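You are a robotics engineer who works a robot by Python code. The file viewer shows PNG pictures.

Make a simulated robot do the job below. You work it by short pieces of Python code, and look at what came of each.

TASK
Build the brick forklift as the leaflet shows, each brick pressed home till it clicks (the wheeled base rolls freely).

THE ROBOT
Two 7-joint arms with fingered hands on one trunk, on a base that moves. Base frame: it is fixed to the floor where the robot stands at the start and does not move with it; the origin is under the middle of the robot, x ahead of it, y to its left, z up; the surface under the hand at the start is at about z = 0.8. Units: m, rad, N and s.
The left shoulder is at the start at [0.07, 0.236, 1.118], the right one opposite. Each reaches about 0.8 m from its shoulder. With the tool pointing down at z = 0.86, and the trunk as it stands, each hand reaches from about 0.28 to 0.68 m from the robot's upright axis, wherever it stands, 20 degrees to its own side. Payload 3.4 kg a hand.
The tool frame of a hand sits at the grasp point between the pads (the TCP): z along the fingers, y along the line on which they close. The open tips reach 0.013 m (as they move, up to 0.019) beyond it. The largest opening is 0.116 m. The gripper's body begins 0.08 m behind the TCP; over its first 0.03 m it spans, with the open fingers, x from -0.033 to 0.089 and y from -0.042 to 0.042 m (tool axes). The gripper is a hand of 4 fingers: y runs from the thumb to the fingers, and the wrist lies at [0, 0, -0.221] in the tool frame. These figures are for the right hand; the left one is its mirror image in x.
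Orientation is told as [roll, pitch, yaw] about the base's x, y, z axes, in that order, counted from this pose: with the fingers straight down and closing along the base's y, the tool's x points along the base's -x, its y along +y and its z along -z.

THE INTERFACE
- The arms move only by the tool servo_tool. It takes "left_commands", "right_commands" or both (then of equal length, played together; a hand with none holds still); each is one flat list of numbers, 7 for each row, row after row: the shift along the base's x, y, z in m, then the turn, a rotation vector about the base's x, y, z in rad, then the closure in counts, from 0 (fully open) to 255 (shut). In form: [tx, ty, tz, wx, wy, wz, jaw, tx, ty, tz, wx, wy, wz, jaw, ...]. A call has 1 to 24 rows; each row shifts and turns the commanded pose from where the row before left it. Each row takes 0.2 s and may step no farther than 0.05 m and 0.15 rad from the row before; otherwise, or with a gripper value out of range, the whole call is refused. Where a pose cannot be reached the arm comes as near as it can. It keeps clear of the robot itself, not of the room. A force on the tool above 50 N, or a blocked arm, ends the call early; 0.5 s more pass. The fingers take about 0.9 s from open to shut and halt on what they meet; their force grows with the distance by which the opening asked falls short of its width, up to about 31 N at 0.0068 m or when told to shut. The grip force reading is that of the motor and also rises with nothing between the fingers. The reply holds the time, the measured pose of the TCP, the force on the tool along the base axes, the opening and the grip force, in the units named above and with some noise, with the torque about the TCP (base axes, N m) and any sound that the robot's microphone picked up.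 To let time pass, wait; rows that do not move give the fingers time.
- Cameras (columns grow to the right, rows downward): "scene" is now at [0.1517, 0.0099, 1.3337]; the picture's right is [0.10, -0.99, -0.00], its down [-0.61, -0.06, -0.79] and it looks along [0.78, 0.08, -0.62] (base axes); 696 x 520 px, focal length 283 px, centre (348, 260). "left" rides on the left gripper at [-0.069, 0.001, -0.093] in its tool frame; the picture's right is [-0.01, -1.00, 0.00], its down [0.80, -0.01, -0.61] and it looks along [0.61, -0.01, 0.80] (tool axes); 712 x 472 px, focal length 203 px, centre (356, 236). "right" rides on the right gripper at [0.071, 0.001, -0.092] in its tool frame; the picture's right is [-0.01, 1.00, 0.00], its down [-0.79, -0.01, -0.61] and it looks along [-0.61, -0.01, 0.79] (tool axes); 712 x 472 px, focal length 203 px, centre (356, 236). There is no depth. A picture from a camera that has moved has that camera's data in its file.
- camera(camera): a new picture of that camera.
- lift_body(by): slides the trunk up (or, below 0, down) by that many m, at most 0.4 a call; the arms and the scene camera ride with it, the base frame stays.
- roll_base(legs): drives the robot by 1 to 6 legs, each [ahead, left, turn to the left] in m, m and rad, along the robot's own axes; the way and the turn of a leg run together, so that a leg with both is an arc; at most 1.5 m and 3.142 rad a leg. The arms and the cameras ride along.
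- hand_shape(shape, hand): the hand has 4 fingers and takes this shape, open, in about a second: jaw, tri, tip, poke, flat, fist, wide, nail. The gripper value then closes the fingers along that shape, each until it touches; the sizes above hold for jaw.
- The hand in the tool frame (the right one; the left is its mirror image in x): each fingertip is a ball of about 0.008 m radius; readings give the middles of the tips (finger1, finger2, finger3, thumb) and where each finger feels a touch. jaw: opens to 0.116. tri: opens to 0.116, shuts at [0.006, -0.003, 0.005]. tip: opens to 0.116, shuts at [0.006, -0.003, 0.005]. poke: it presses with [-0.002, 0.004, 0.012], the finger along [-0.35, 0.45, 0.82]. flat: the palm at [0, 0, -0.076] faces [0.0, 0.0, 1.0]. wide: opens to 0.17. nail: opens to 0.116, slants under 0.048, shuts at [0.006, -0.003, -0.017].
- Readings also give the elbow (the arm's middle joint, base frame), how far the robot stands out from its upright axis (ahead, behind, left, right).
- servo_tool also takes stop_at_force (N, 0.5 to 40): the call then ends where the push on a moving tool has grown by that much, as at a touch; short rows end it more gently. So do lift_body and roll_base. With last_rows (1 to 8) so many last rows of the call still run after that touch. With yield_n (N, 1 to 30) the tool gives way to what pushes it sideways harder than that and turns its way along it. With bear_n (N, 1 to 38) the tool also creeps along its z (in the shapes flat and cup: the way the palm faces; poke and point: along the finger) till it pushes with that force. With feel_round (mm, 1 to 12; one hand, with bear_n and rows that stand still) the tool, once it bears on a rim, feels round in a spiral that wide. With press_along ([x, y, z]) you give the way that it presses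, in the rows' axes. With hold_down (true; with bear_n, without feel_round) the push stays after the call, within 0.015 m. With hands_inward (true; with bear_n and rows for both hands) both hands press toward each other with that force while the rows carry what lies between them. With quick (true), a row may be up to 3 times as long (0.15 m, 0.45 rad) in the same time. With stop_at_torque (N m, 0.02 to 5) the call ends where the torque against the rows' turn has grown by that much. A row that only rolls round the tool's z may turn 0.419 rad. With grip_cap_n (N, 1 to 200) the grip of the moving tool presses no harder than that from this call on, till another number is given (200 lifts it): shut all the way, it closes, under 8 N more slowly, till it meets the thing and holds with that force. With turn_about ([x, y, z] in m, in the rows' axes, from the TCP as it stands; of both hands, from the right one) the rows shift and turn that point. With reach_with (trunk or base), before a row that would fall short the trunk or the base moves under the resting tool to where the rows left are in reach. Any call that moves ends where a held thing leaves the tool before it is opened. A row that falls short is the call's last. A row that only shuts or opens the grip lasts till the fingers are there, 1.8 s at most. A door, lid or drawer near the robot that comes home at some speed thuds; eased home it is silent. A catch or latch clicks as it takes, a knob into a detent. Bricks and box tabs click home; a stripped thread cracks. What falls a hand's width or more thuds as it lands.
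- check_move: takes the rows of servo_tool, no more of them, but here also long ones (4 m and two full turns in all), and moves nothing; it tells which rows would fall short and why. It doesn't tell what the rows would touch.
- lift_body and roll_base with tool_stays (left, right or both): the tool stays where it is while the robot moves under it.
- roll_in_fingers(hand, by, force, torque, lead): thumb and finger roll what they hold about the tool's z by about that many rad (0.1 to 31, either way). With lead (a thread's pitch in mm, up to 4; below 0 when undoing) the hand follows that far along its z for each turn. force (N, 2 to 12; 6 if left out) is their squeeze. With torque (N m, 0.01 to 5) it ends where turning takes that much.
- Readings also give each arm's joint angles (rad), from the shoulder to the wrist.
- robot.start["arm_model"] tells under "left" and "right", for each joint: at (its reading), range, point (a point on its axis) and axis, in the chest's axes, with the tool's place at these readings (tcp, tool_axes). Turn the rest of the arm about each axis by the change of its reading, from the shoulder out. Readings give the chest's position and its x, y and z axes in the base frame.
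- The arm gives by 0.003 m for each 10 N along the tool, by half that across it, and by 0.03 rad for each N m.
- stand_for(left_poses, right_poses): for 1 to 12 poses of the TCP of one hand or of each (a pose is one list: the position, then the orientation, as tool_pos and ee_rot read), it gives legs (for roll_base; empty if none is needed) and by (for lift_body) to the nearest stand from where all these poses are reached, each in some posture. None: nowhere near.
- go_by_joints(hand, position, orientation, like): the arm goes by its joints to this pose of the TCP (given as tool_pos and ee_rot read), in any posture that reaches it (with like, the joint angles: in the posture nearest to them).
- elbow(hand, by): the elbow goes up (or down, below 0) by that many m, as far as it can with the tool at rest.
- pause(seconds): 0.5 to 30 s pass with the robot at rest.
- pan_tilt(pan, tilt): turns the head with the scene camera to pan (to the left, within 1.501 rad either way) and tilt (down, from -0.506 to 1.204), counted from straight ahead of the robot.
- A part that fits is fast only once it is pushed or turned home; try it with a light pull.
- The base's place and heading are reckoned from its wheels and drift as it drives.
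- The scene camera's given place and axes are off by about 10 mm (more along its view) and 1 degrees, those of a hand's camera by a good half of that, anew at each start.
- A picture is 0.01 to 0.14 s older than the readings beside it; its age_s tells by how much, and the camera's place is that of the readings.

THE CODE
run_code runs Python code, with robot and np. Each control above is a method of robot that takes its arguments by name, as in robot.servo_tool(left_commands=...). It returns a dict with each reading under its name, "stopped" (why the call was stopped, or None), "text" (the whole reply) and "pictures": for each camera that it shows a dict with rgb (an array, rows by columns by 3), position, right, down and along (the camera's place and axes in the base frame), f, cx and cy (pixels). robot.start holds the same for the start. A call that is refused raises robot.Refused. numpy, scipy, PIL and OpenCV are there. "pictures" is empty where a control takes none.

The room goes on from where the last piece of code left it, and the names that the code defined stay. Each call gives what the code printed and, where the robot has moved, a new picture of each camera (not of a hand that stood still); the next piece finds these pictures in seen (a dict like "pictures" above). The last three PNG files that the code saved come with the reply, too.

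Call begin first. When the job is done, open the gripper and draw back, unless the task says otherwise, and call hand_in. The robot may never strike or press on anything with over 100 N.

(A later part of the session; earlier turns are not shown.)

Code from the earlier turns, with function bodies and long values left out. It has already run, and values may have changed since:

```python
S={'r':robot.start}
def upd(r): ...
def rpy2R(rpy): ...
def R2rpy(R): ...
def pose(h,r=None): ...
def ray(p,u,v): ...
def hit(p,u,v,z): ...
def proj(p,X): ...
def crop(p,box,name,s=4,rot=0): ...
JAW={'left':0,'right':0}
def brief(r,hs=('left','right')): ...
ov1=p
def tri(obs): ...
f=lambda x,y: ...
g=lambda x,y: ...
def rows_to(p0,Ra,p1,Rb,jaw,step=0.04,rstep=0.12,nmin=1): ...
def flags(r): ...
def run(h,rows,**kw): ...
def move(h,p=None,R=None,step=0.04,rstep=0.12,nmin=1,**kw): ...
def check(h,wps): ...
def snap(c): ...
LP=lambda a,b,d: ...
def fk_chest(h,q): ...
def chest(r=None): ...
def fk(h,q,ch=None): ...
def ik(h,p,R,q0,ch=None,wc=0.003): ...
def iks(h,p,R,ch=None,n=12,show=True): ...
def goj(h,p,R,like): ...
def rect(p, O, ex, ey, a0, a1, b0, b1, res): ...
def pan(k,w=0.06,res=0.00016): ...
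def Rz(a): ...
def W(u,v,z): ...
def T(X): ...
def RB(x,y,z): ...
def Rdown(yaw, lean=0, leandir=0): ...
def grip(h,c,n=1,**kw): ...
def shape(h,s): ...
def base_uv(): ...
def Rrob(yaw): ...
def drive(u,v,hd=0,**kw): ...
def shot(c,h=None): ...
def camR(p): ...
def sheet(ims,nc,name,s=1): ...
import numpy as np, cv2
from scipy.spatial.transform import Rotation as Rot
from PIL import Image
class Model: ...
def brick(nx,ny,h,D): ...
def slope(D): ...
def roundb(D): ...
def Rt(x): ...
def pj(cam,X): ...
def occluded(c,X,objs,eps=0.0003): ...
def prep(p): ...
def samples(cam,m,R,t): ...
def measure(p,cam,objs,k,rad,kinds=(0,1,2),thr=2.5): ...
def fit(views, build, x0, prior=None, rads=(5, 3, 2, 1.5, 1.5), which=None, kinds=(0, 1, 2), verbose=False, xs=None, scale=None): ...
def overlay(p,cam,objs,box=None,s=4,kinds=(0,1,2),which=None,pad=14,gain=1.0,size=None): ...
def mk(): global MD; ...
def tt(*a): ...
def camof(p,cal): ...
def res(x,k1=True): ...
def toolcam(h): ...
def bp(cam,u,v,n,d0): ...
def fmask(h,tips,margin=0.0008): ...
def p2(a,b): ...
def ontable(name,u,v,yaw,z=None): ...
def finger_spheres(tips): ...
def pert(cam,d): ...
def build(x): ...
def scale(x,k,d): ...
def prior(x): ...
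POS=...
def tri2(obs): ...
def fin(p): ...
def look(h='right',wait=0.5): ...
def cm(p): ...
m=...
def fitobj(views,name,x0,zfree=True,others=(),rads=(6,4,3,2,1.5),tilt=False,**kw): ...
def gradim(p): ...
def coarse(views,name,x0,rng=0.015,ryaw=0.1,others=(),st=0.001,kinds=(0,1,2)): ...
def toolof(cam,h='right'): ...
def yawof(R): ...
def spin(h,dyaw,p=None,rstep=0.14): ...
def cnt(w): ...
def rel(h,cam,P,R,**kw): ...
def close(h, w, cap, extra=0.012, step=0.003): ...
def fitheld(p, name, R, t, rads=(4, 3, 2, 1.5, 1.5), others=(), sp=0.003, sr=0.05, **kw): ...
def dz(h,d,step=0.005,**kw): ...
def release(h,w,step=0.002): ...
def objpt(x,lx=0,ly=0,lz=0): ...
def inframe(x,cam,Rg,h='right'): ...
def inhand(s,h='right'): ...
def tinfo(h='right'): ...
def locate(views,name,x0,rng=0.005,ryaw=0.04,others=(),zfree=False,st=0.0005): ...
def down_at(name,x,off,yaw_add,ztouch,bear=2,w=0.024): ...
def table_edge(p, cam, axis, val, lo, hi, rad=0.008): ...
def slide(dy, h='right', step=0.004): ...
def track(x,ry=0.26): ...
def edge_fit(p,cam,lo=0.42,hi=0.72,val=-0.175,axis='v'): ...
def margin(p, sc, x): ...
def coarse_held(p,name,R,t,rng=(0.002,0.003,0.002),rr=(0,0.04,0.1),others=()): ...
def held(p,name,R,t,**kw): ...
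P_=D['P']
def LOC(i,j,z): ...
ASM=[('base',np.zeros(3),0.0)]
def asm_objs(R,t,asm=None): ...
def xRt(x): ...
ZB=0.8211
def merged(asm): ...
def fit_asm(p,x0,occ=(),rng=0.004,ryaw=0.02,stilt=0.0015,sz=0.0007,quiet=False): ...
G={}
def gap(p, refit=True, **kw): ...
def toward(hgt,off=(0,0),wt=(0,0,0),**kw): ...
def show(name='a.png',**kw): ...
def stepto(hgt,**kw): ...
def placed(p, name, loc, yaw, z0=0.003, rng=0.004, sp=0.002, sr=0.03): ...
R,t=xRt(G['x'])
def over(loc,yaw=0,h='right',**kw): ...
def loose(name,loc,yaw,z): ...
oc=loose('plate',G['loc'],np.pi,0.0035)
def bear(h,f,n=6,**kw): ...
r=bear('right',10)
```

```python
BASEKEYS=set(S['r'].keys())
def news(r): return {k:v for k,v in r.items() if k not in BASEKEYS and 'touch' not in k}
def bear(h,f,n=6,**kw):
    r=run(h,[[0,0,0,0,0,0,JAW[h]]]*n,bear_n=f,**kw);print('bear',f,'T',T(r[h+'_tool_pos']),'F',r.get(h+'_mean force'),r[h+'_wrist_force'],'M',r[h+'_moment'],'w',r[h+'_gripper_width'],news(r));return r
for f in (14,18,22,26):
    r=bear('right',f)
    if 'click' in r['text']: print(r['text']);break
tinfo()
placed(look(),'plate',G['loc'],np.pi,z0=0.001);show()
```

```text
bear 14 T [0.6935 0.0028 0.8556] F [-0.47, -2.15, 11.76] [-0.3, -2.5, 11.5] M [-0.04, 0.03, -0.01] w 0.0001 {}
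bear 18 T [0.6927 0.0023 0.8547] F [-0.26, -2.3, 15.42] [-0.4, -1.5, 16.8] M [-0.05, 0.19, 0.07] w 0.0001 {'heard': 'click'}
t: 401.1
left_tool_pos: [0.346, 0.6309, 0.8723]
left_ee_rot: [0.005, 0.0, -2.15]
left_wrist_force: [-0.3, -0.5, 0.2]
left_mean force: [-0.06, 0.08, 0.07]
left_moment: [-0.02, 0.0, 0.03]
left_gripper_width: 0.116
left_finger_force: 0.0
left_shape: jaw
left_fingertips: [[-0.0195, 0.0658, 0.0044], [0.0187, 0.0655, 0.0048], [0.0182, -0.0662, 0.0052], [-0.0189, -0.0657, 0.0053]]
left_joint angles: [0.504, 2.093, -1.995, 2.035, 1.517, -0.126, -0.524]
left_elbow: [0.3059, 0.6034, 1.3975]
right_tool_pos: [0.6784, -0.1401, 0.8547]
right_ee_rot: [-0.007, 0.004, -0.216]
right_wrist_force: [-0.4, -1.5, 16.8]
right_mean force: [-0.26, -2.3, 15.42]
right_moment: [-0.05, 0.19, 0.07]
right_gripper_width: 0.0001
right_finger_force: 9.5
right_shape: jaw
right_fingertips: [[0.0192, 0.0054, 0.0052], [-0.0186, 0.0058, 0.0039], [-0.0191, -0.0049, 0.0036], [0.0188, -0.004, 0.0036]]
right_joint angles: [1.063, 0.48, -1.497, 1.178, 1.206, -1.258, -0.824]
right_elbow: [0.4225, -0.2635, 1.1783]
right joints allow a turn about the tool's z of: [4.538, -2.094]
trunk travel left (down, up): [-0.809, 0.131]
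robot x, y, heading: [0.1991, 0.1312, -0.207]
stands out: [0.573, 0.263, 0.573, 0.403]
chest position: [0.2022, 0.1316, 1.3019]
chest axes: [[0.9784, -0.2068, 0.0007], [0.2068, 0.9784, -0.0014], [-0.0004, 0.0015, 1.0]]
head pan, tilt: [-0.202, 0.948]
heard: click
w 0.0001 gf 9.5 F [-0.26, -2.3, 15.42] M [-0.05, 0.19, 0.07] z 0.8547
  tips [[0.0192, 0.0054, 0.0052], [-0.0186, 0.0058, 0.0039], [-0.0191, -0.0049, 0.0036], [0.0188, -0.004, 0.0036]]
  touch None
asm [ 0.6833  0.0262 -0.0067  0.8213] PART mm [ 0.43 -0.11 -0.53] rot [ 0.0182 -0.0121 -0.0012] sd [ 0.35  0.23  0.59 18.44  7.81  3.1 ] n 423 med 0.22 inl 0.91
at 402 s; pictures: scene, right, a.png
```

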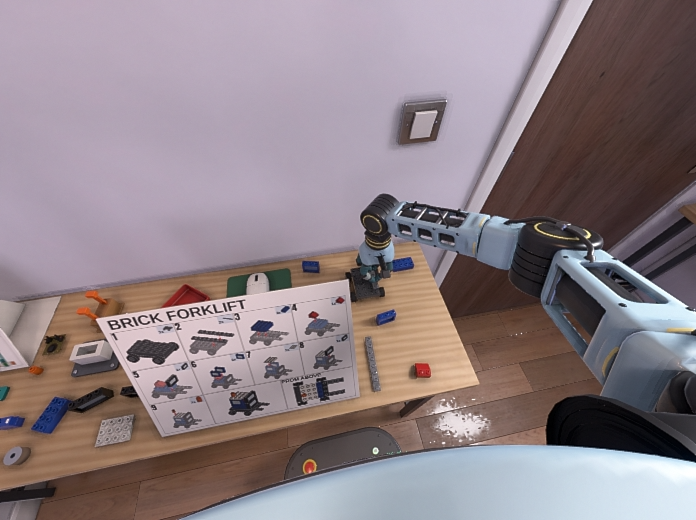

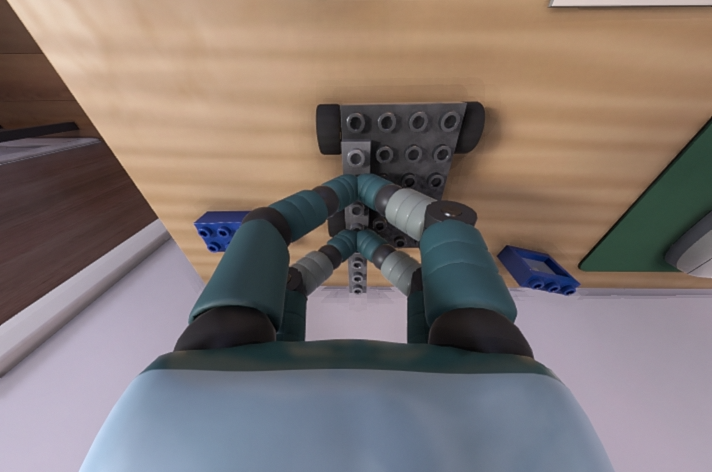

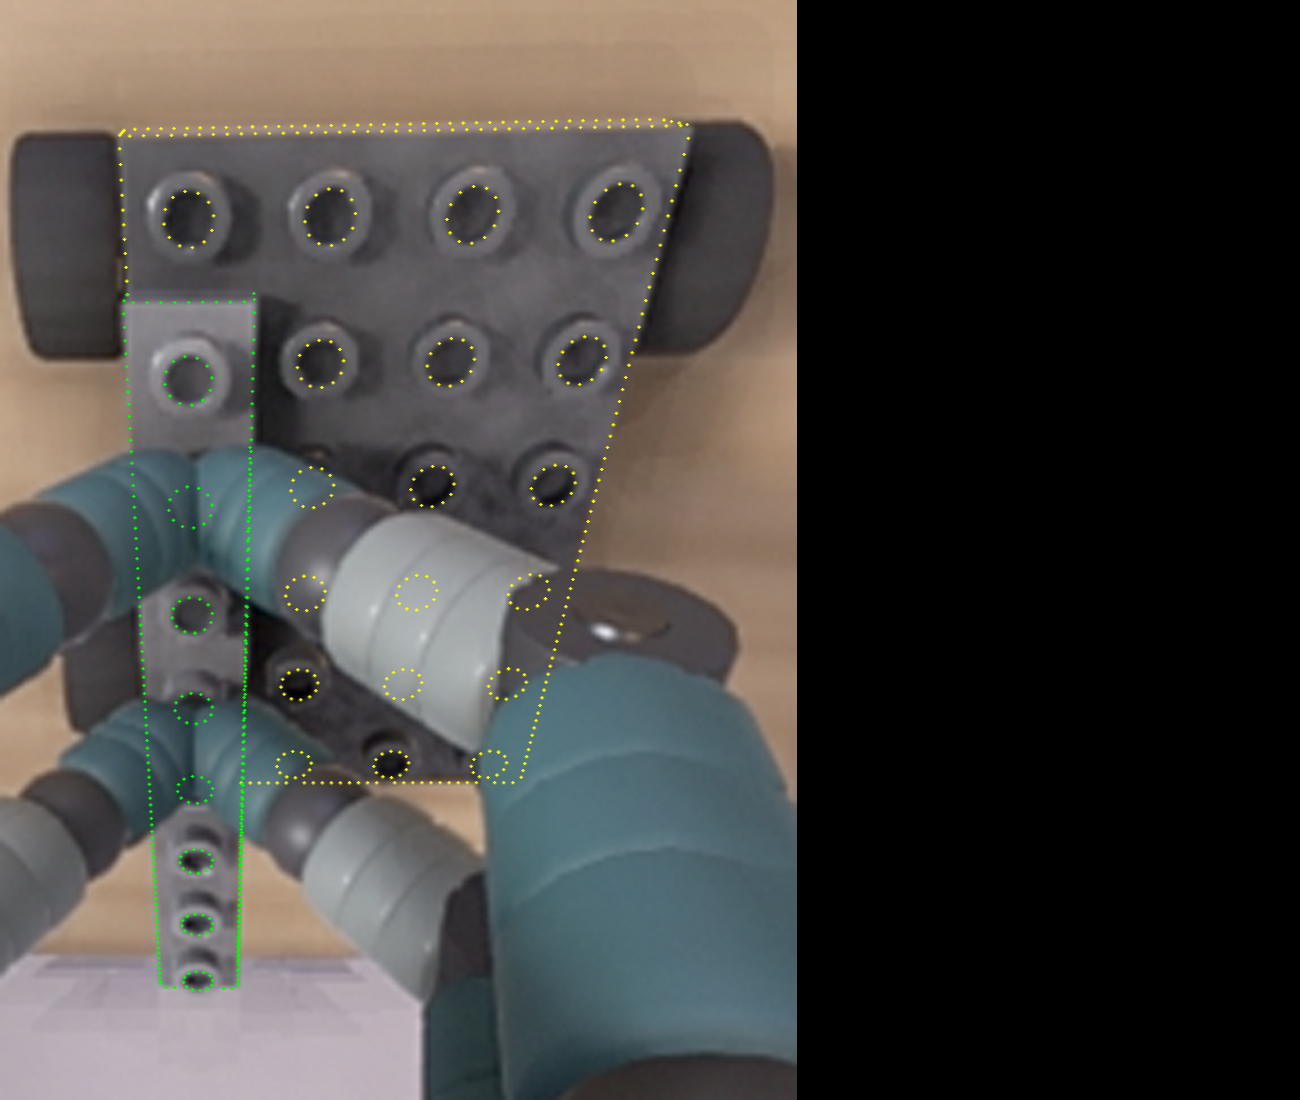

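```python
dz('right',0.006,0.001);dz('right',0.05,0.01)
release('right',0.05,step=0.02)
move('right',W(0.66,-0.05,0.9),step=0.02);spin('right',1.2)
placed(look(),'plate',G['loc'],np.pi,z0=0.0);show()
move('right',W(0.52,-0.04,0.9),Rdown(1.5),step=0.025)
move('right',W(0.474,0.01,0.87),Rdown(1.5),step=0.02)
p=look();xb_,sc=locate([p],'plate',POS['plateB']);print(table_edge(p,sc[0][0],'v',0.103,0.42,0.6).T)
pv=p;print(S['r']['right_joint angles'])
```

```text
asm [ 0.6843  0.0263 -0.0083  0.8215] PART mm [-0.24 -0.76  0.87] rot [ 0.0106 -0.0054 -0.0031] sd [ 0.42  0.81  1.1  20.16 19.61 14.13] n 603 med 0.17 inl 0.90
plate u,v,yaw,z [ 0.4747  0.0581 -0.0689  0.7993] tilt [ 0. -0.] n 276 med 0.24 inl 0.95
[[0.44   0.445  0.45   0.455  0.46   0.465  0.47   0.475  0.48   0.485  0.49   0.495  0.5    0.505  0.51   0.515  0.52  ]
 [0.1062 0.1058 0.107  0.1066 0.1062 0.1058 0.1056 0.1054 0.1062 0.106  0.1058 0.1052 0.105  0.1046 0.1056 0.1052 0.105 ]]
[0.988, 0.923, -1.742, 2.166, 0.902, -1.272, -1.7]
at 415 s; pictures: scene, right, a.png
```

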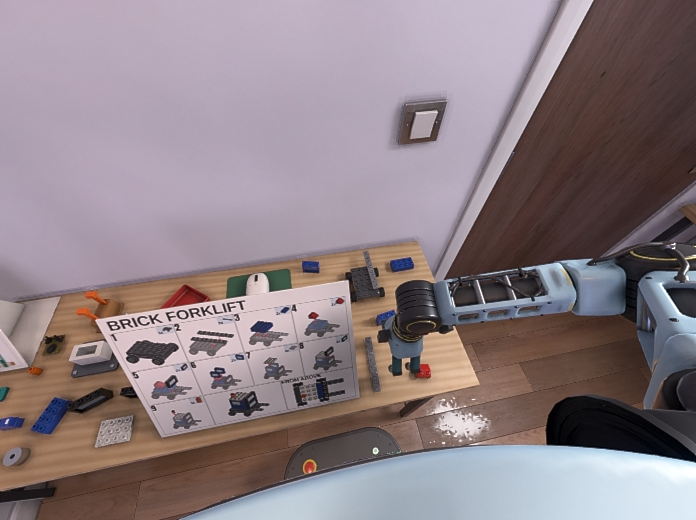

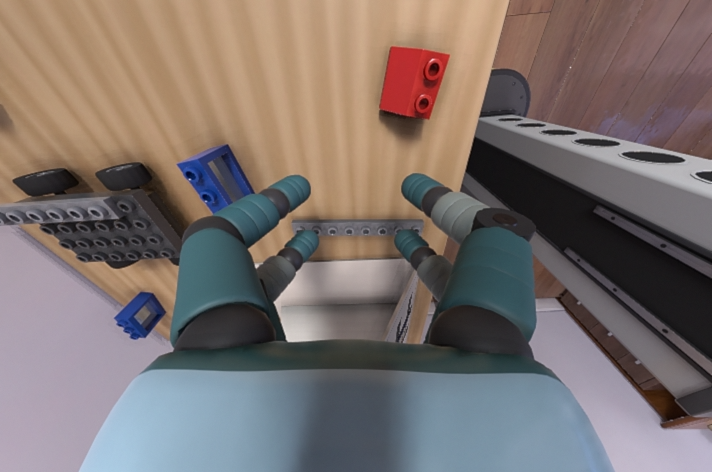

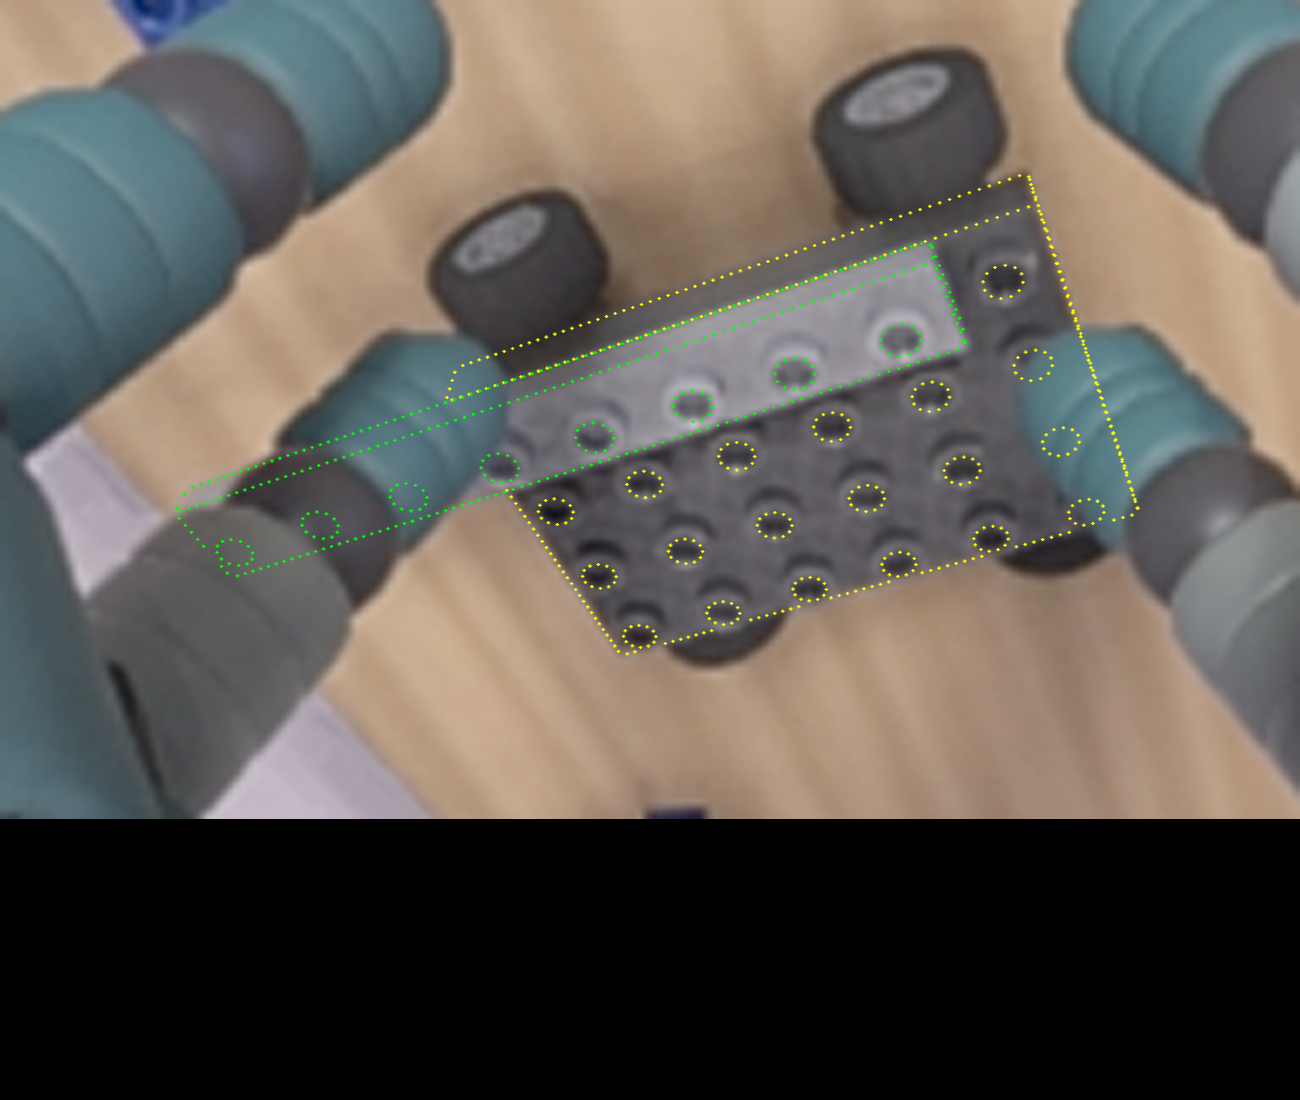

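```python
ASM.append(('plate',LOC(4.5,0,-0.0003),0.0));MD['asm']=merged(ASM)
p=shot('scene');tp,tR=pose('right')
box=(350,260,470,390);s=8
im=cv2.resize(p['rgb'][box[1]:box[3],box[0]:box[2]],None,fx=s,fy=s,interpolation=cv2.INTER_CUBIC)
for z in (0.005,-0.08,-0.11,-0.14,-0.17,-0.221):
    for x in (-0.07,-0.05,-0.033,0,0.033,0.07):
        u,v=(proj(p,tp+tR@np.array([x,0,z]))-box[:2])*s;cv2.circle(im,(int(u),int(v)),3,(255,0,0) if x else (0,255,0),-1)
    cv2.putText(im,str(z),(int(u)+5,int(v)),0,0.5,(255,0,0))
Image.fromarray(im).save('a.png')
# earlier side view of the left hand
crop(ov1,(0,0,220,240),'b.png',4)
print(proj(ov1,np.array([0.3561,0.4088,1.3765])+np.array([[0,0,0],[0,0,0.08],[0,0,0.14],[-0.05,0,0.11],[-0.05,0,0.14],[0.069,0,0.093]]))*4)
```

```text
[[522.5    796.3537]
 [364.9848 572.3251]
 [203.5424 342.7113]
 [105.3133 547.0104]
 [ -8.2829 415.8032]
 [522.4878 435.5482]]
at 415 s; pictures: a.png, b.png
```

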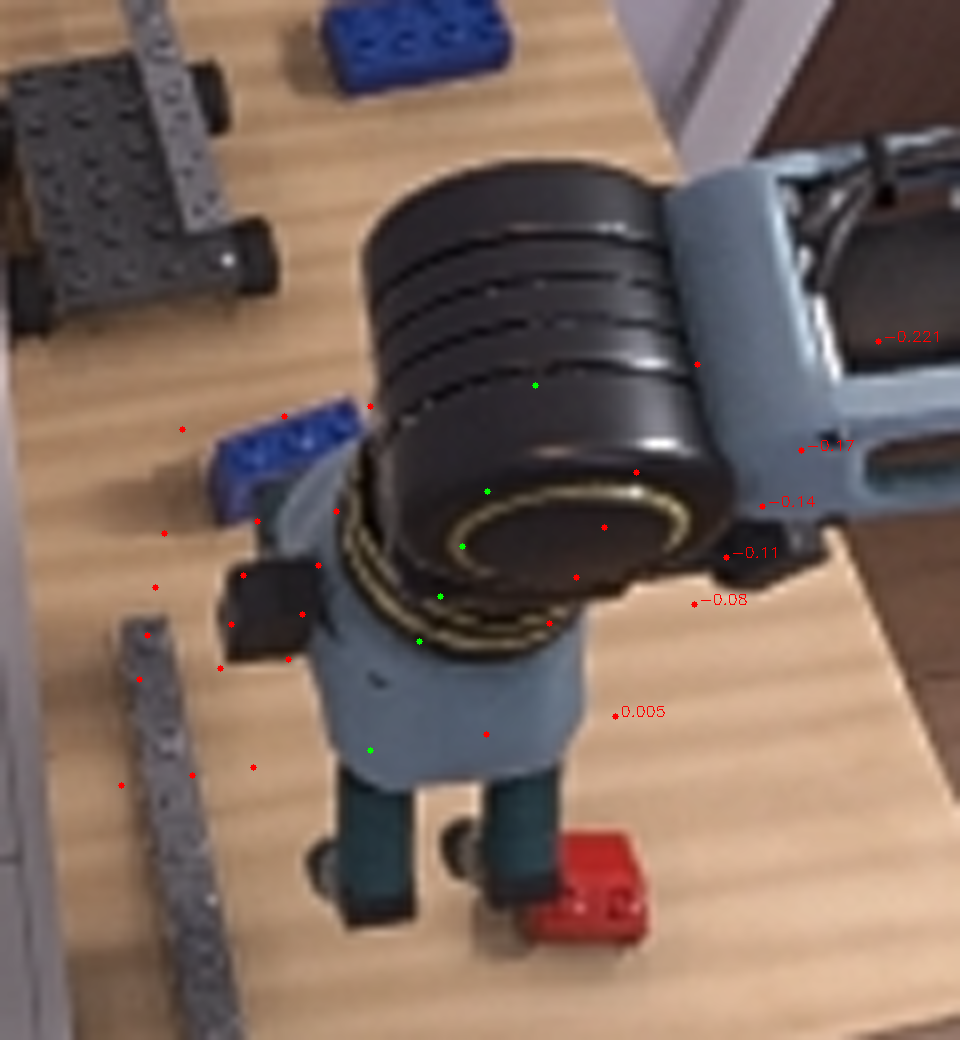

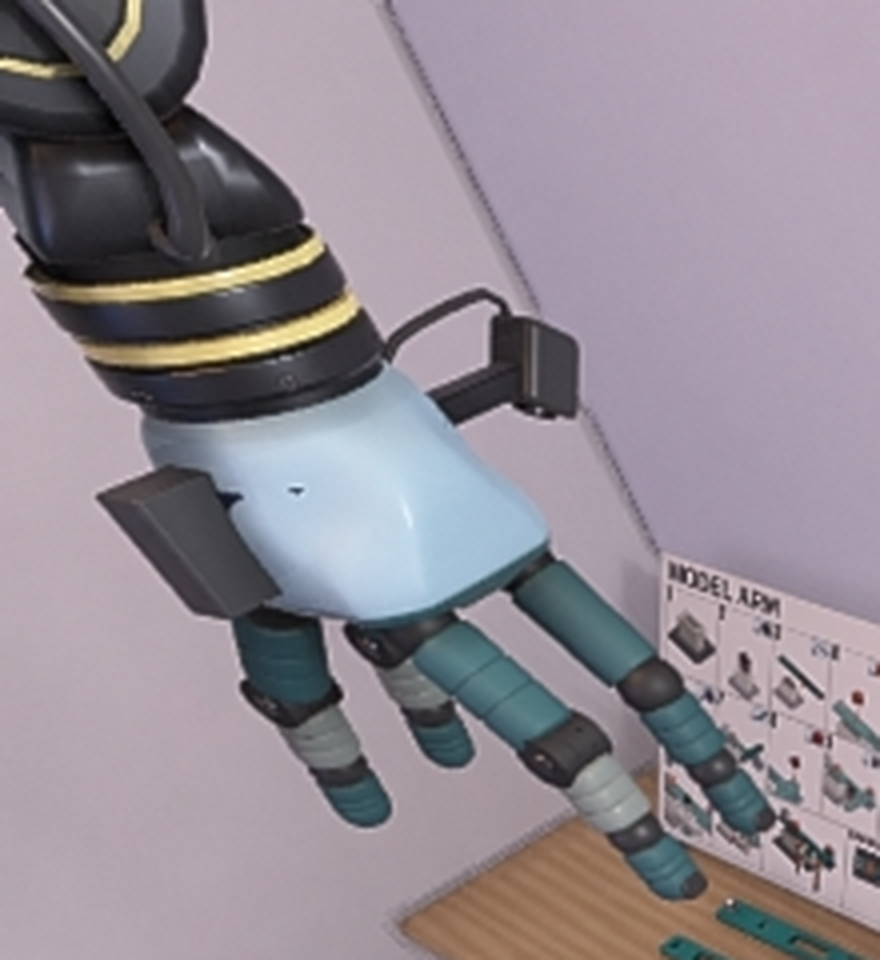

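```python
move('right',W(0.51,-0.02,0.88),step=0.02);spin('right',-1.57);release('right',0.026,step=0.02)
Rg=Rdown(xb_[2])
move('right',W(0.513,0.0,0.842),Rg,step=0.01,stop_at_force=4)
p=look();xb_,sc=locate([p],'plate',xb_)
rel('right',sc[0][0],objpt(xb_,0.038,0,0.034),Rg,step=0.008,stop_at_force=3)
p=look();xb_,sc=locate([p],'plate',xb_);Rg=Rdown(xb_[2]);inframe(xb_,sc[0][0],Rg);tinfo()
rel('right',sc[0][0],objpt(xb_,0.038,0,0.0205),Rg,step=0.005,stop_at_force=3)
p=look();xb_,sc=locate([p],'plate',xb_);inframe(xb_,sc[0][0],Rg)
rel('right',sc[0][0],objpt(xb_,0.038,0,0.0153),Rg,step=0.002,stop_at_force=3)
grip('right',cnt(0.0165),4);tinfo()
d=W(0,-0.036,0);run('right',[list(d/12)+[0,0,0.17/12,JAW['right']]]*12)
p=look();x1=xb_.copy();x1[1]-=0.038;x1[2]=0;xb_,sc=locate([p],'plate',x1,rng=0.01,ryaw=0.2);tinfo()
```

```text
plate u,v,yaw,z [ 0.4734  0.0568 -0.0759  0.7993] tilt [0. 0.] n 214 med 0.13 inl 0.97
plate u,v,yaw,z [ 0.4737  0.0588 -0.0739  0.7993] tilt [0. 0.] n 318 med 0.25 inl 0.89
tool in obj frame [39.114   0.4278 33.0318] [-0.0021 -0.0029  0.0013]
w 0.0248 gf 0.0 F [-0.14, 0.18, 0.19] M [0.0, 0.02, -0.01] z 0.8317
  tips [[0.0189, 0.0211, 0.0046], [-0.0186, 0.0208, 0.005], [-0.0192, -0.02, 0.0051], [0.019, -0.0209, 0.0052]]
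  touch None
plate u,v,yaw,z [ 0.474   0.059  -0.075   0.7993] tilt [ 0. -0.] n 242 med 0.22 inl 0.93
tool in obj frame [37.0977 -1.0723 20.9187] [-0.0017 -0.0036  0.0005]
w 0.0167 gf 0.0 F [-0.01, 0.33, 0.0] M [-0.02, 0.02, 0.02] z 0.8155
  tips [[0.0184, 0.0164, 0.0031], [-0.0194, 0.0154, 0.0054], [-0.0194, -0.0158, 0.004], [0.0192, -0.0158, 0.004]]
  touch [None, [-0.0201, 0.0179, 0.0142], None, None]
plate u,v,yaw,z [ 0.472   0.0205 -0.0059  0.7993] tilt [-0.  0.] n 293 med 0.24 inl 0.90
w 0.0174 gf 0.1 F [0.22, 0.38, 0.04] M [0.0, -0.01, 0.0] z 0.8164
  tips [[0.0184, 0.0164, 0.0031], [-0.0184, 0.0161, 0.0037], [-0.0194, -0.0158, 0.004], [0.0192, -0.0158, 0.004]]
  touch None
at 435 s; pictures: scene, right
```

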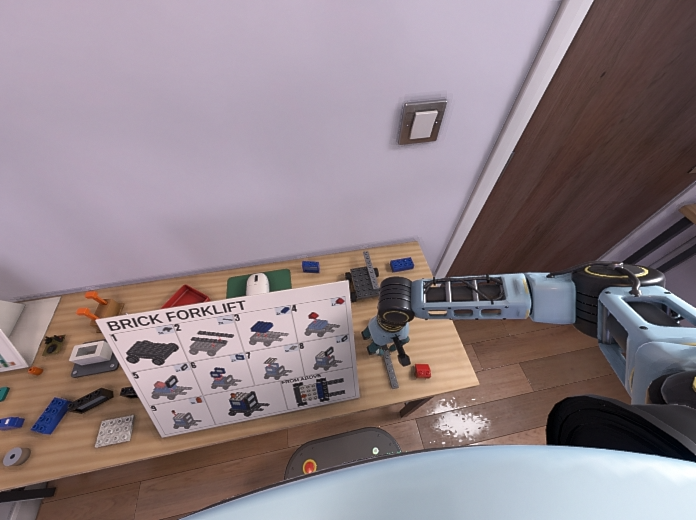

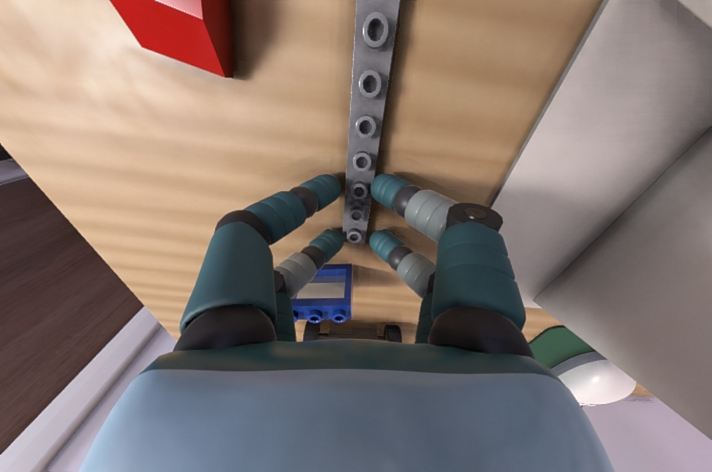

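```python
release('right',0.026,step=0.004);dz('right',0.06,0.01)
move('right',W(0.58,0.0,0.89),Rdown(0),step=0.02)
drive(0.03,0.17)
grip('right',cnt(0.003),4)
Rg=Rdown(xb_[2],0.12,xb_[2])
def tcp_for(ballpt,R,pair=1): return ballpt-R@np.array([0.019*pair,0,0.0053])
move('right',tcp_for(objpt(xb_,0,0,0.04),Rg),Rg,step=0.015)
p=look();xb_,sc=locate([p],'plate',xb_,rng=0.007);Rg=Rdown(xb_[2],0.12,xb_[2]);tinfo()
e=table_edge(p,sc[0][0],'u',0.38,-0.1,0.1);print(e.T)
rel('right',sc[0][0],tcp_for(objpt(xb_,0,0,0.021),Rg),Rg,step=0.005,stop_at_force=3)
p=look();xb_,sc=locate([p],'plate',xb_);inframe(xb_,sc[0][0],Rg)
rel('right',sc[0][0],tcp_for(objpt(xb_,0,0,0.0148),Rg),Rg,step=0.0015,stop_at_force=2.5)
p=look();xb_,sc=locate([p],'plate',xb_);inframe(xb_,sc[0][0],Rg);tinfo()
r=run('right',[list(W(-0.0025,0,0))+[0,0,0,JAW['right']]]*12);tinfo()
p=look();x1=xb_.copy();x1[0]-=0.028;xb_,sc=locate([p],'plate',x1,rng=0.006,ryaw=0.12);inframe(xb_,sc[0][0],Rg)
Image.fromarray(overlay(p,*sc[0],size=(900,900),pad=40,gain=1.2)).save('a.png')
```

```text
drive [ 0.0326  0.1697 -0.005 ] None []
plate u,v,yaw,z [ 0.4709  0.0199 -0.0068  0.7993] tilt [0. 0.] n 285 med 0.25 inl 0.90
w 0.003 gf 0.2 F [0.16, -0.1, -0.07] M [0.02, -0.03, 0.04] z 0.8473
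  tips [[0.0188, 0.0085, 0.0044], [-0.0197, 0.0097, 0.0048], [-0.0195, -0.0092, 0.0042], [0.019, -0.0087, 0.0053]]
  touch None
[]
plate u,v,yaw,z [ 0.4699  0.0197 -0.0042  0.7993] tilt [ 0. -0.] n 191 med 0.26 inl 0.89
tool in obj frame [17.5074 -0.5243 28.6558] [ 0.0024 -0.0003  0.0013]
plate u,v,yaw,z [ 0.4714  0.0195 -0.005   0.7993] tilt [ 0. -0.] n 234 med 0.29 inl 0.82
tool in obj frame [18.8391  0.2834 21.5107] [ 0.0034 -0.0007  0.0011]
w 0.0033 gf 0.1 F [-0.52, 0.22, 1.63] M [-0.01, 0.0, -0.03] z 0.8209
  tips [[0.0188, 0.0085, 0.0044], [-0.0197, 0.0097, 0.0048], [-0.0195, -0.0092, 0.0042], [0.0192, -0.0105, 0.0056]]
  touch [[0.0172, 0.0045, 0.01], None, None, [0.018, -0.006, 0.0108]]
w 0.0034 gf 0.0 F [0.2, -0.5, 1.1] M [-0.02, 0.04, -0.03] z 0.8205
  tips [[0.019, 0.0108, 0.0038], [-0.0197, 0.0097, 0.0048], [-0.0195, -0.0092, 0.0042], [0.0188, -0.0088, 0.0049]]
  touch [[0.0214, 0.0063, 0.0098], None, None, [0.02, -0.0077, 0.0106]]
plate u,v,yaw,z [ 0.4463  0.0212 -0.0044  0.7993] tilt [0. 0.] n 190 med 0.26 inl 0.88
tool in obj frame [15.4499 -0.1755 21.4689] [ 0.0026 -0.0002  0.0002]
at 452 s; pictures: scene, right, left, a.png
```

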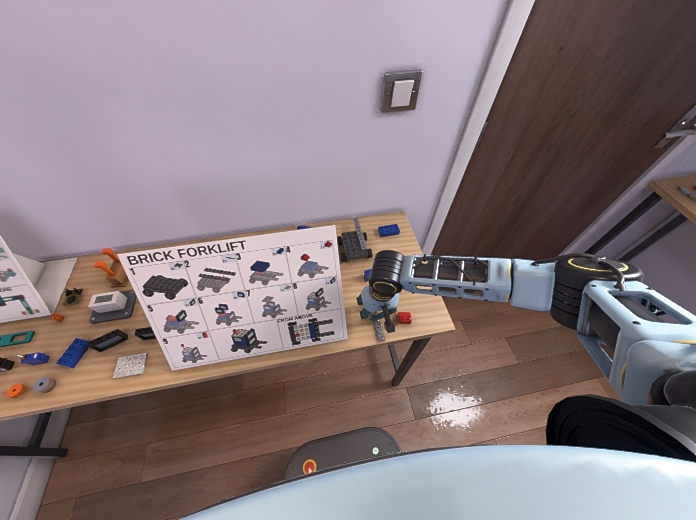

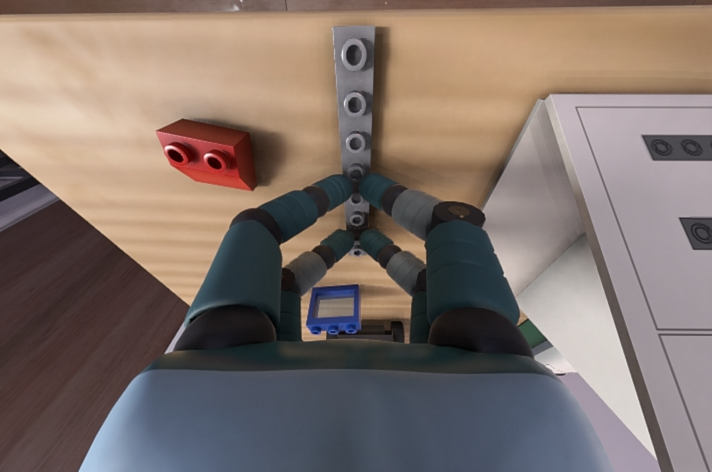

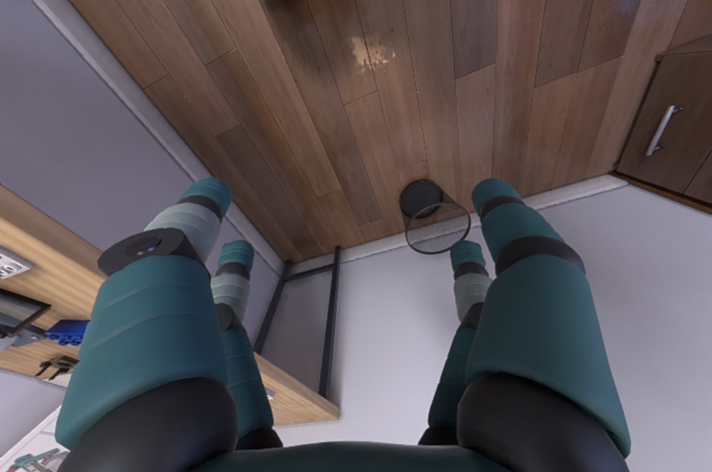

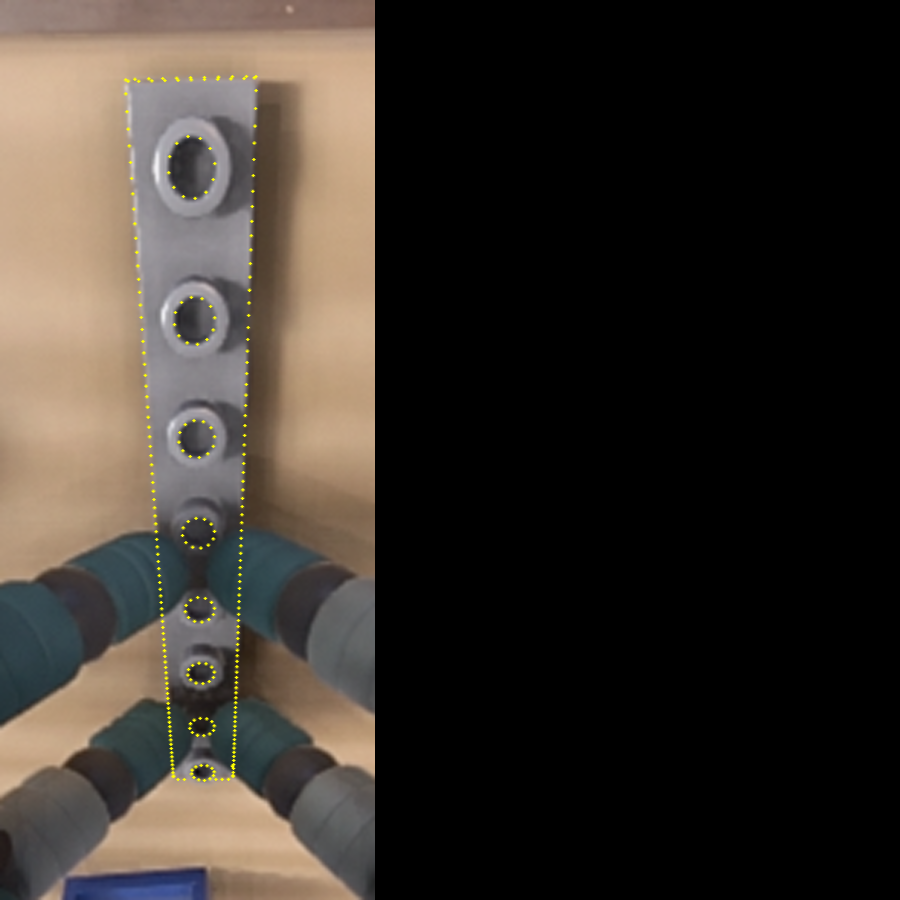

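```python
def marginF(p,sc,x):
    e=table_edge(p,sc[0][0],'u',0.379,x[1]-0.06,x[1]+0.06);e=e[np.abs(e[:,0]-x[1])>0.013]
    return x[0]-np.median(e[:,1]),np.percentile(e[:,1],[25,50,75])
def drag(d):
    global xb_,sc,p
    n=int(np.ceil(d/0.0025));run('right',[list(W(-d/n,0,0))+[0,0,0,JAW['right']]]*n)
    p=look();x1=xb_.copy();x1[0]-=d;xb_,sc=locate([p],'plate',x1,rng=0.006,ryaw=0.08);inframe(xb_,sc[0][0],Rg);m=marginF(p,sc,xb_);print('margin',m);return m[0]
print(marginF(p,sc,xb_))
m=drag(0.028)
dz('right',0.008,0.003)
p=look();xb_,sc=locate([p],'plate',xb_);Rg=Rdown(xb_[2],0.12,xb_[2])
rel('right',sc[0][0],tcp_for(objpt(xb_,P_,0,0.021),Rg),Rg,step=0.005,stop_at_force=3)
p=look();xb_,sc=locate([p],'plate',xb_);inframe(xb_,sc[0][0],Rg)
rel('right',sc[0][0],tcp_for(objpt(xb_,P_-0.001,0,0.0148),Rg),Rg,step=0.0015,stop_at_force=2.5)
m=drag(0.015)
m=drag(m-0.017)
tinfo()
```

```text
Traceback (most recent call last):
  File "code69", line 9, in <module>
    print(marginF(p,sc,xb_))
          ~~~~~~~^^^^^^^^^^
  File "code69", line 3, in marginF
    e=table_edge(p,sc[0][0],'u',0.379,x[1]-0.06,x[1]+0.06);e=e[np.abs(e[:,0]-x[1])>0.013]
                                                                      ~^^^^^
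IndexError: too many indices for array: array is 1-dimensional, but 2 were indexed
at 452 s; pictures: none, as the robot has not moved
```

```python
print([T(bp(sc[0][0],u,v,[0,0,1],0.8)) for u,v in [(300,12),(400,10.5)]])
m=drag(0.028)
dz('right',0.008,0.003)
p=look();xb_,sc=locate([p],'plate',xb_);Rg=Rdown(xb_[2],0.12,xb_[2])
rel('right',sc[0][0],tcp_for(objpt(xb_,P_,0,0.021),Rg),Rg,step=0.005,stop_at_force=3)
p=look();xb_,sc=locate([p],'plate',xb_);inframe(xb_,sc[0][0],Rg)
rel('right',sc[0][0],tcp_for(objpt(xb_,P_-0.001,0,0.0148),Rg),Rg,step=0.0015,stop_at_force=2.5)
m=drag(0.015)
tinfo()
```

```text
[array([0.3788, 0.002 , 0.8   ]), array([0.3793, 0.0387, 0.8   ])]
plate u,v,yaw,z [ 0.4178  0.0198 -0.001   0.7993] tilt [ 0. -0.] n 242 med 0.28 inl 0.84
tool in obj frame [15.081  -0.1156 21.8747] [0.0023 0.0003 0.0009]
margin (np.float64(0.03957808128965562), array([0.374 , 0.3782, 0.3788]))
plate u,v,yaw,z [0.4176 0.0211 0.0013 0.7993] tilt [ 0. -0.] n 247 med 0.26 inl 0.89
plate u,v,yaw,z [ 0.4161  0.0205 -0.0023  0.7993] tilt [0. 0.] n 235 med 0.27 inl 0.89
tool in obj frame [34.191   0.7036 28.7949] [-0.0012 -0.0024 -0.0027]
plate u,v,yaw,z [ 0.4078  0.0207 -0.0019  0.7993] tilt [ 0. -0.] n 234 med 0.27 inl 0.87
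tool in obj frame [29.3853  0.1651 23.1688] [-0.0015 -0.0033 -0.0015]
margin (np.float64(0.028422069506078562), array([0.3752, 0.3794, 0.3799]))
w 0.0036 gf 0.1 F [0.08, 0.17, 0.01] M [-0.01, 0.04, 0.0] z 0.821
  tips [[0.0191, 0.0104, 0.0054], [-0.0197, 0.0097, 0.0048], [-0.0195, -0.0092, 0.0042], [0.0193, -0.0098, 0.0047]]
  touch None
at 463 s; pictures: scene, right
```

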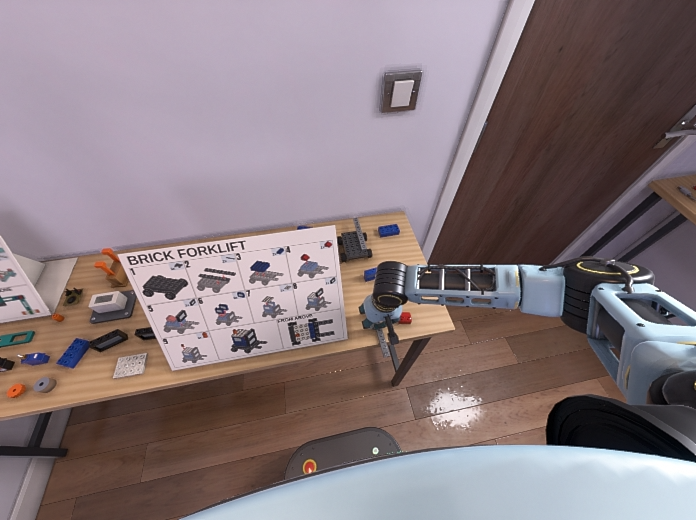

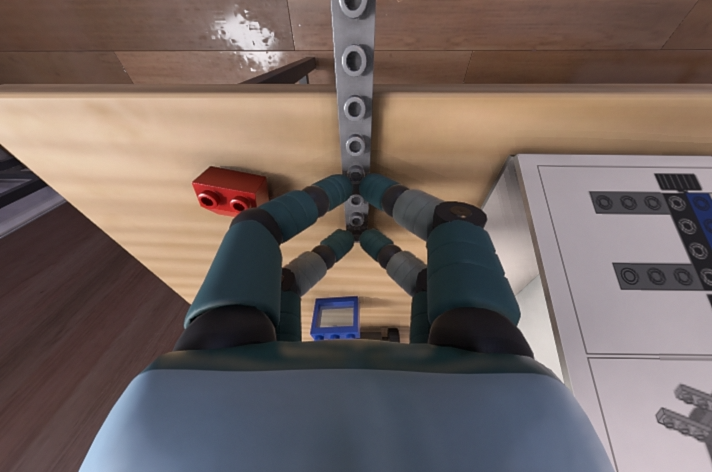

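```python
def marginF(p,sc,x):
    e=table_edge(p,sc[0][0],'u',0.3795,x[1]-0.06,x[1]+0.06,rad=0.003);e=e[np.abs(e[:,0]-x[1])>0.013]
    return x[0]-np.median(e[:,1]),np.percentile(e[:,1],[25,50,75])
dz('right',-0.0012,0.0006,stop_at_force=2.5)
m=drag(0.010)
if m>0.0155: m=drag(m-0.0142)
tinfo();crop(p,(250,40,460,260),'a.png',5)
```

```text
plate u,v,yaw,z [ 0.3976  0.0199 -0.0006  0.7993] tilt [ 0. -0.] n 228 med 0.28 inl 0.84
tool in obj frame [29.0147  0.1901 22.0028] [-0.002  -0.0017 -0.0008]
margin (np.float64(0.01970204212939769), array([0.3775, 0.3779, 0.3785]))
plate u,v,yaw,z [ 0.3913  0.0195 -0.0005  0.7993] tilt [0. 0.] n 227 med 0.29 inl 0.83
tool in obj frame [29.332   0.3656 20.7951] [-0.0008 -0.0019 -0.0008]
margin (np.float64(0.01362909145354474), array([0.3775, 0.3777, 0.3783]))
w 0.0032 gf 0.1 F [0.79, -0.52, 2.87] M [0.01, 0.02, 0.01] z 0.8201
  tips [[0.0191, 0.0104, 0.0054], [-0.0197, 0.0097, 0.0048], [-0.0195, -0.0092, 0.0042], [0.0169, -0.0103, 0.0039]]
  touch [[0.0208, 0.0051, 0.0091], None, None, [0.0217, -0.0051, 0.0087]]
at 467 s; pictures: scene, right, a.png
```

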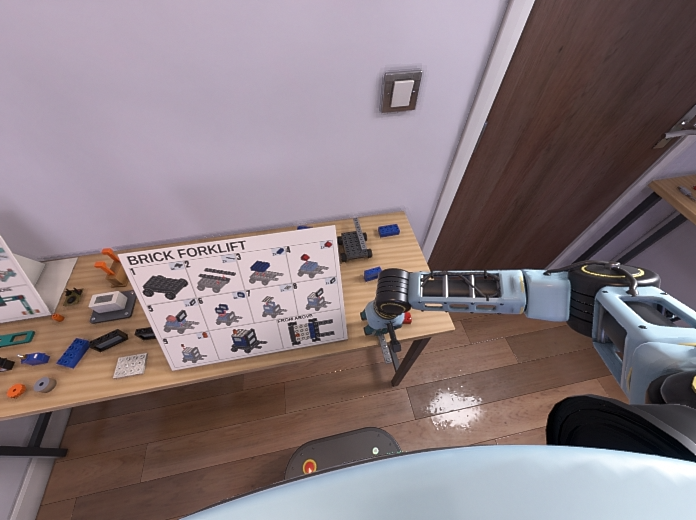

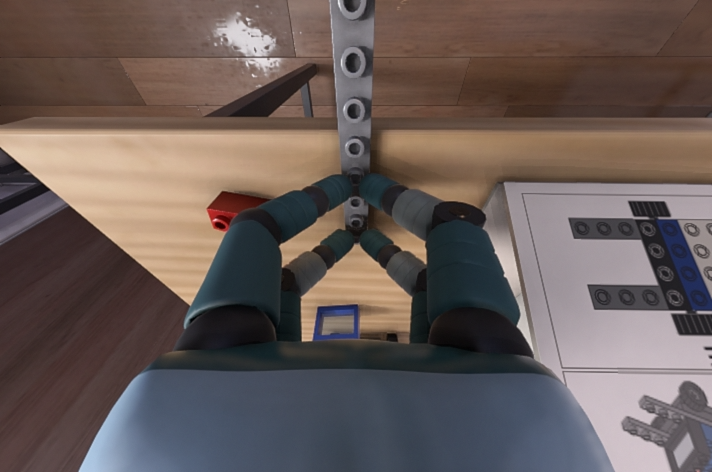

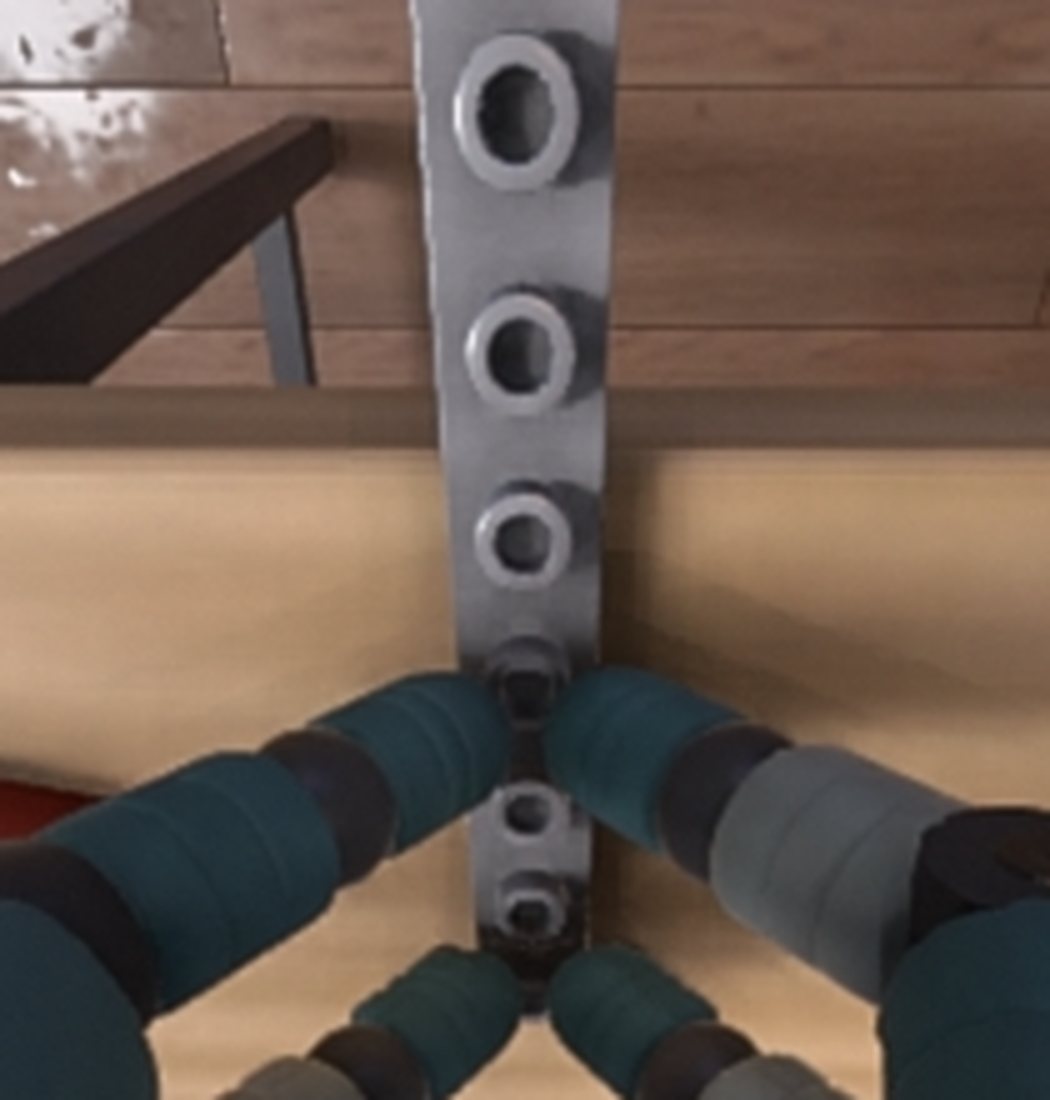

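```python
run('right',[list(W(0.001,0,0.001))+[0,0,0,JAW['right']]]*2);dz('right',0.05,0.006);release('right',0.026,step=0.01)
move('right',W(0.4,-0.05,0.88),Rdown(0),step=0.02);spin('right',-np.pi)
Rg=Rdown(xb_[2]+np.pi);GOFF=0.0418
check('right',[(objpt(xb_,-GOFF,0,0.04),Rg),(objpt(xb_,-GOFF,0,0.008),Rg)])
move('right',objpt(xb_,-GOFF,0,0.04),Rg,step=0.012);print(S['r']['right_joint angles'])
def settle(name,x,tgt,yaw_add,n=3,tol=0.0006,h='right',step=0.0015,others=()):
    for i in range(n+1):
        p=look(h);x,sc=locate([p],name,x,rng=0.004,ryaw=0.02,others=others);Rg=Rdown(x[2]+yaw_add);inframe(x,sc[0][0],Rg,h)
        err=toolof(sc[0][0],h)[0]-objpt(x,*tgt)
        if np.abs(err).max()<tol or i==n:break
        r=rel(h,sc[0][0],objpt(x,*tgt),Rg,step=step,stop_at_force=2.5)
    return p,x,sc
p,xb_,sc=settle('plate',xb_,(-GOFF,0,0.019),np.pi,n=1,step=0.005);print(marginF(p,sc,xb_))
p,xb_,sc=settle('plate',xb_,(-GOFF,0,0.0083),np.pi);tinfo();Rh0,th0=inhand(sc[0])
```

```text
every row is in reach
right fingertips at the last pose, as now bent (base frame): [[0.361, -0.077, 0.803], [0.324, -0.069, 0.803], [0.332, -0.028, 0.803], [0.37, -0.036, 0.803]]
[0.459, 0.796, -1.199, 2.025, 0.703, -1.452, 2.704]
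plate u,v,yaw,z [ 0.3917  0.019  -0.0016  0.7993] tilt [-0.  0.] n 318 med 0.23 inl 0.94
tool in obj frame [-40.9448  -0.2943  41.5856] [ 0.0006 -0.0053  0.0008]
plate u,v,yaw,z [ 0.3897  0.0192 -0.0026  0.7993] tilt [-0. -0.] n 303 med 0.25 inl 0.90
tool in obj frame [-42.4258   0.1657  17.9589] [ 0.0013 -0.0038  0.0019]
(np.float64(0.01178579544114322), array([0.3774, 0.3779, 0.3781]))
plate u,v,yaw,z [ 0.3897  0.0191 -0.002   0.7993] tilt [-0. -0.] n 304 med 0.25 inl 0.91
tool in obj frame [-42.3924   0.1279  17.9825] [ 0.0012 -0.0039  0.0013]
plate u,v,yaw,z [ 0.3896  0.0206 -0.0018  0.7993] tilt [0. 0.] n 232 med 0.25 inl 0.92
tool in obj frame [-41.1933   0.6133   8.7737] [0.0015 0.0062 0.0015]
plate u,v,yaw,z [ 0.3905  0.0193 -0.0022  0.7993] tilt [ 0. -0.] n 228 med 0.23 inl 0.91
tool in obj frame [-41.864   -0.4098   7.6311] [-0.002  -0.0014  0.0019]
plate u,v,yaw,z [ 0.3906  0.0188 -0.0039  0.7993] tilt [0. 0.] n 228 med 0.25 inl 0.91
tool in obj frame [-41.9541   0.3947   8.2979] [-0.0025 -0.0018  0.0019]
w 0.0257 gf 0.1 F [0.08, -0.07, -0.13] M [-0.04, 0.03, -0.03] z 0.8072
  tips [[0.019, 0.0215, 0.0053], [-0.019, 0.0213, 0.0047], [-0.019, -0.0213, 0.0048], [0.019, -0.0214, 0.0048]]
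  touch None
at 488 s; pictures: scene, right
```

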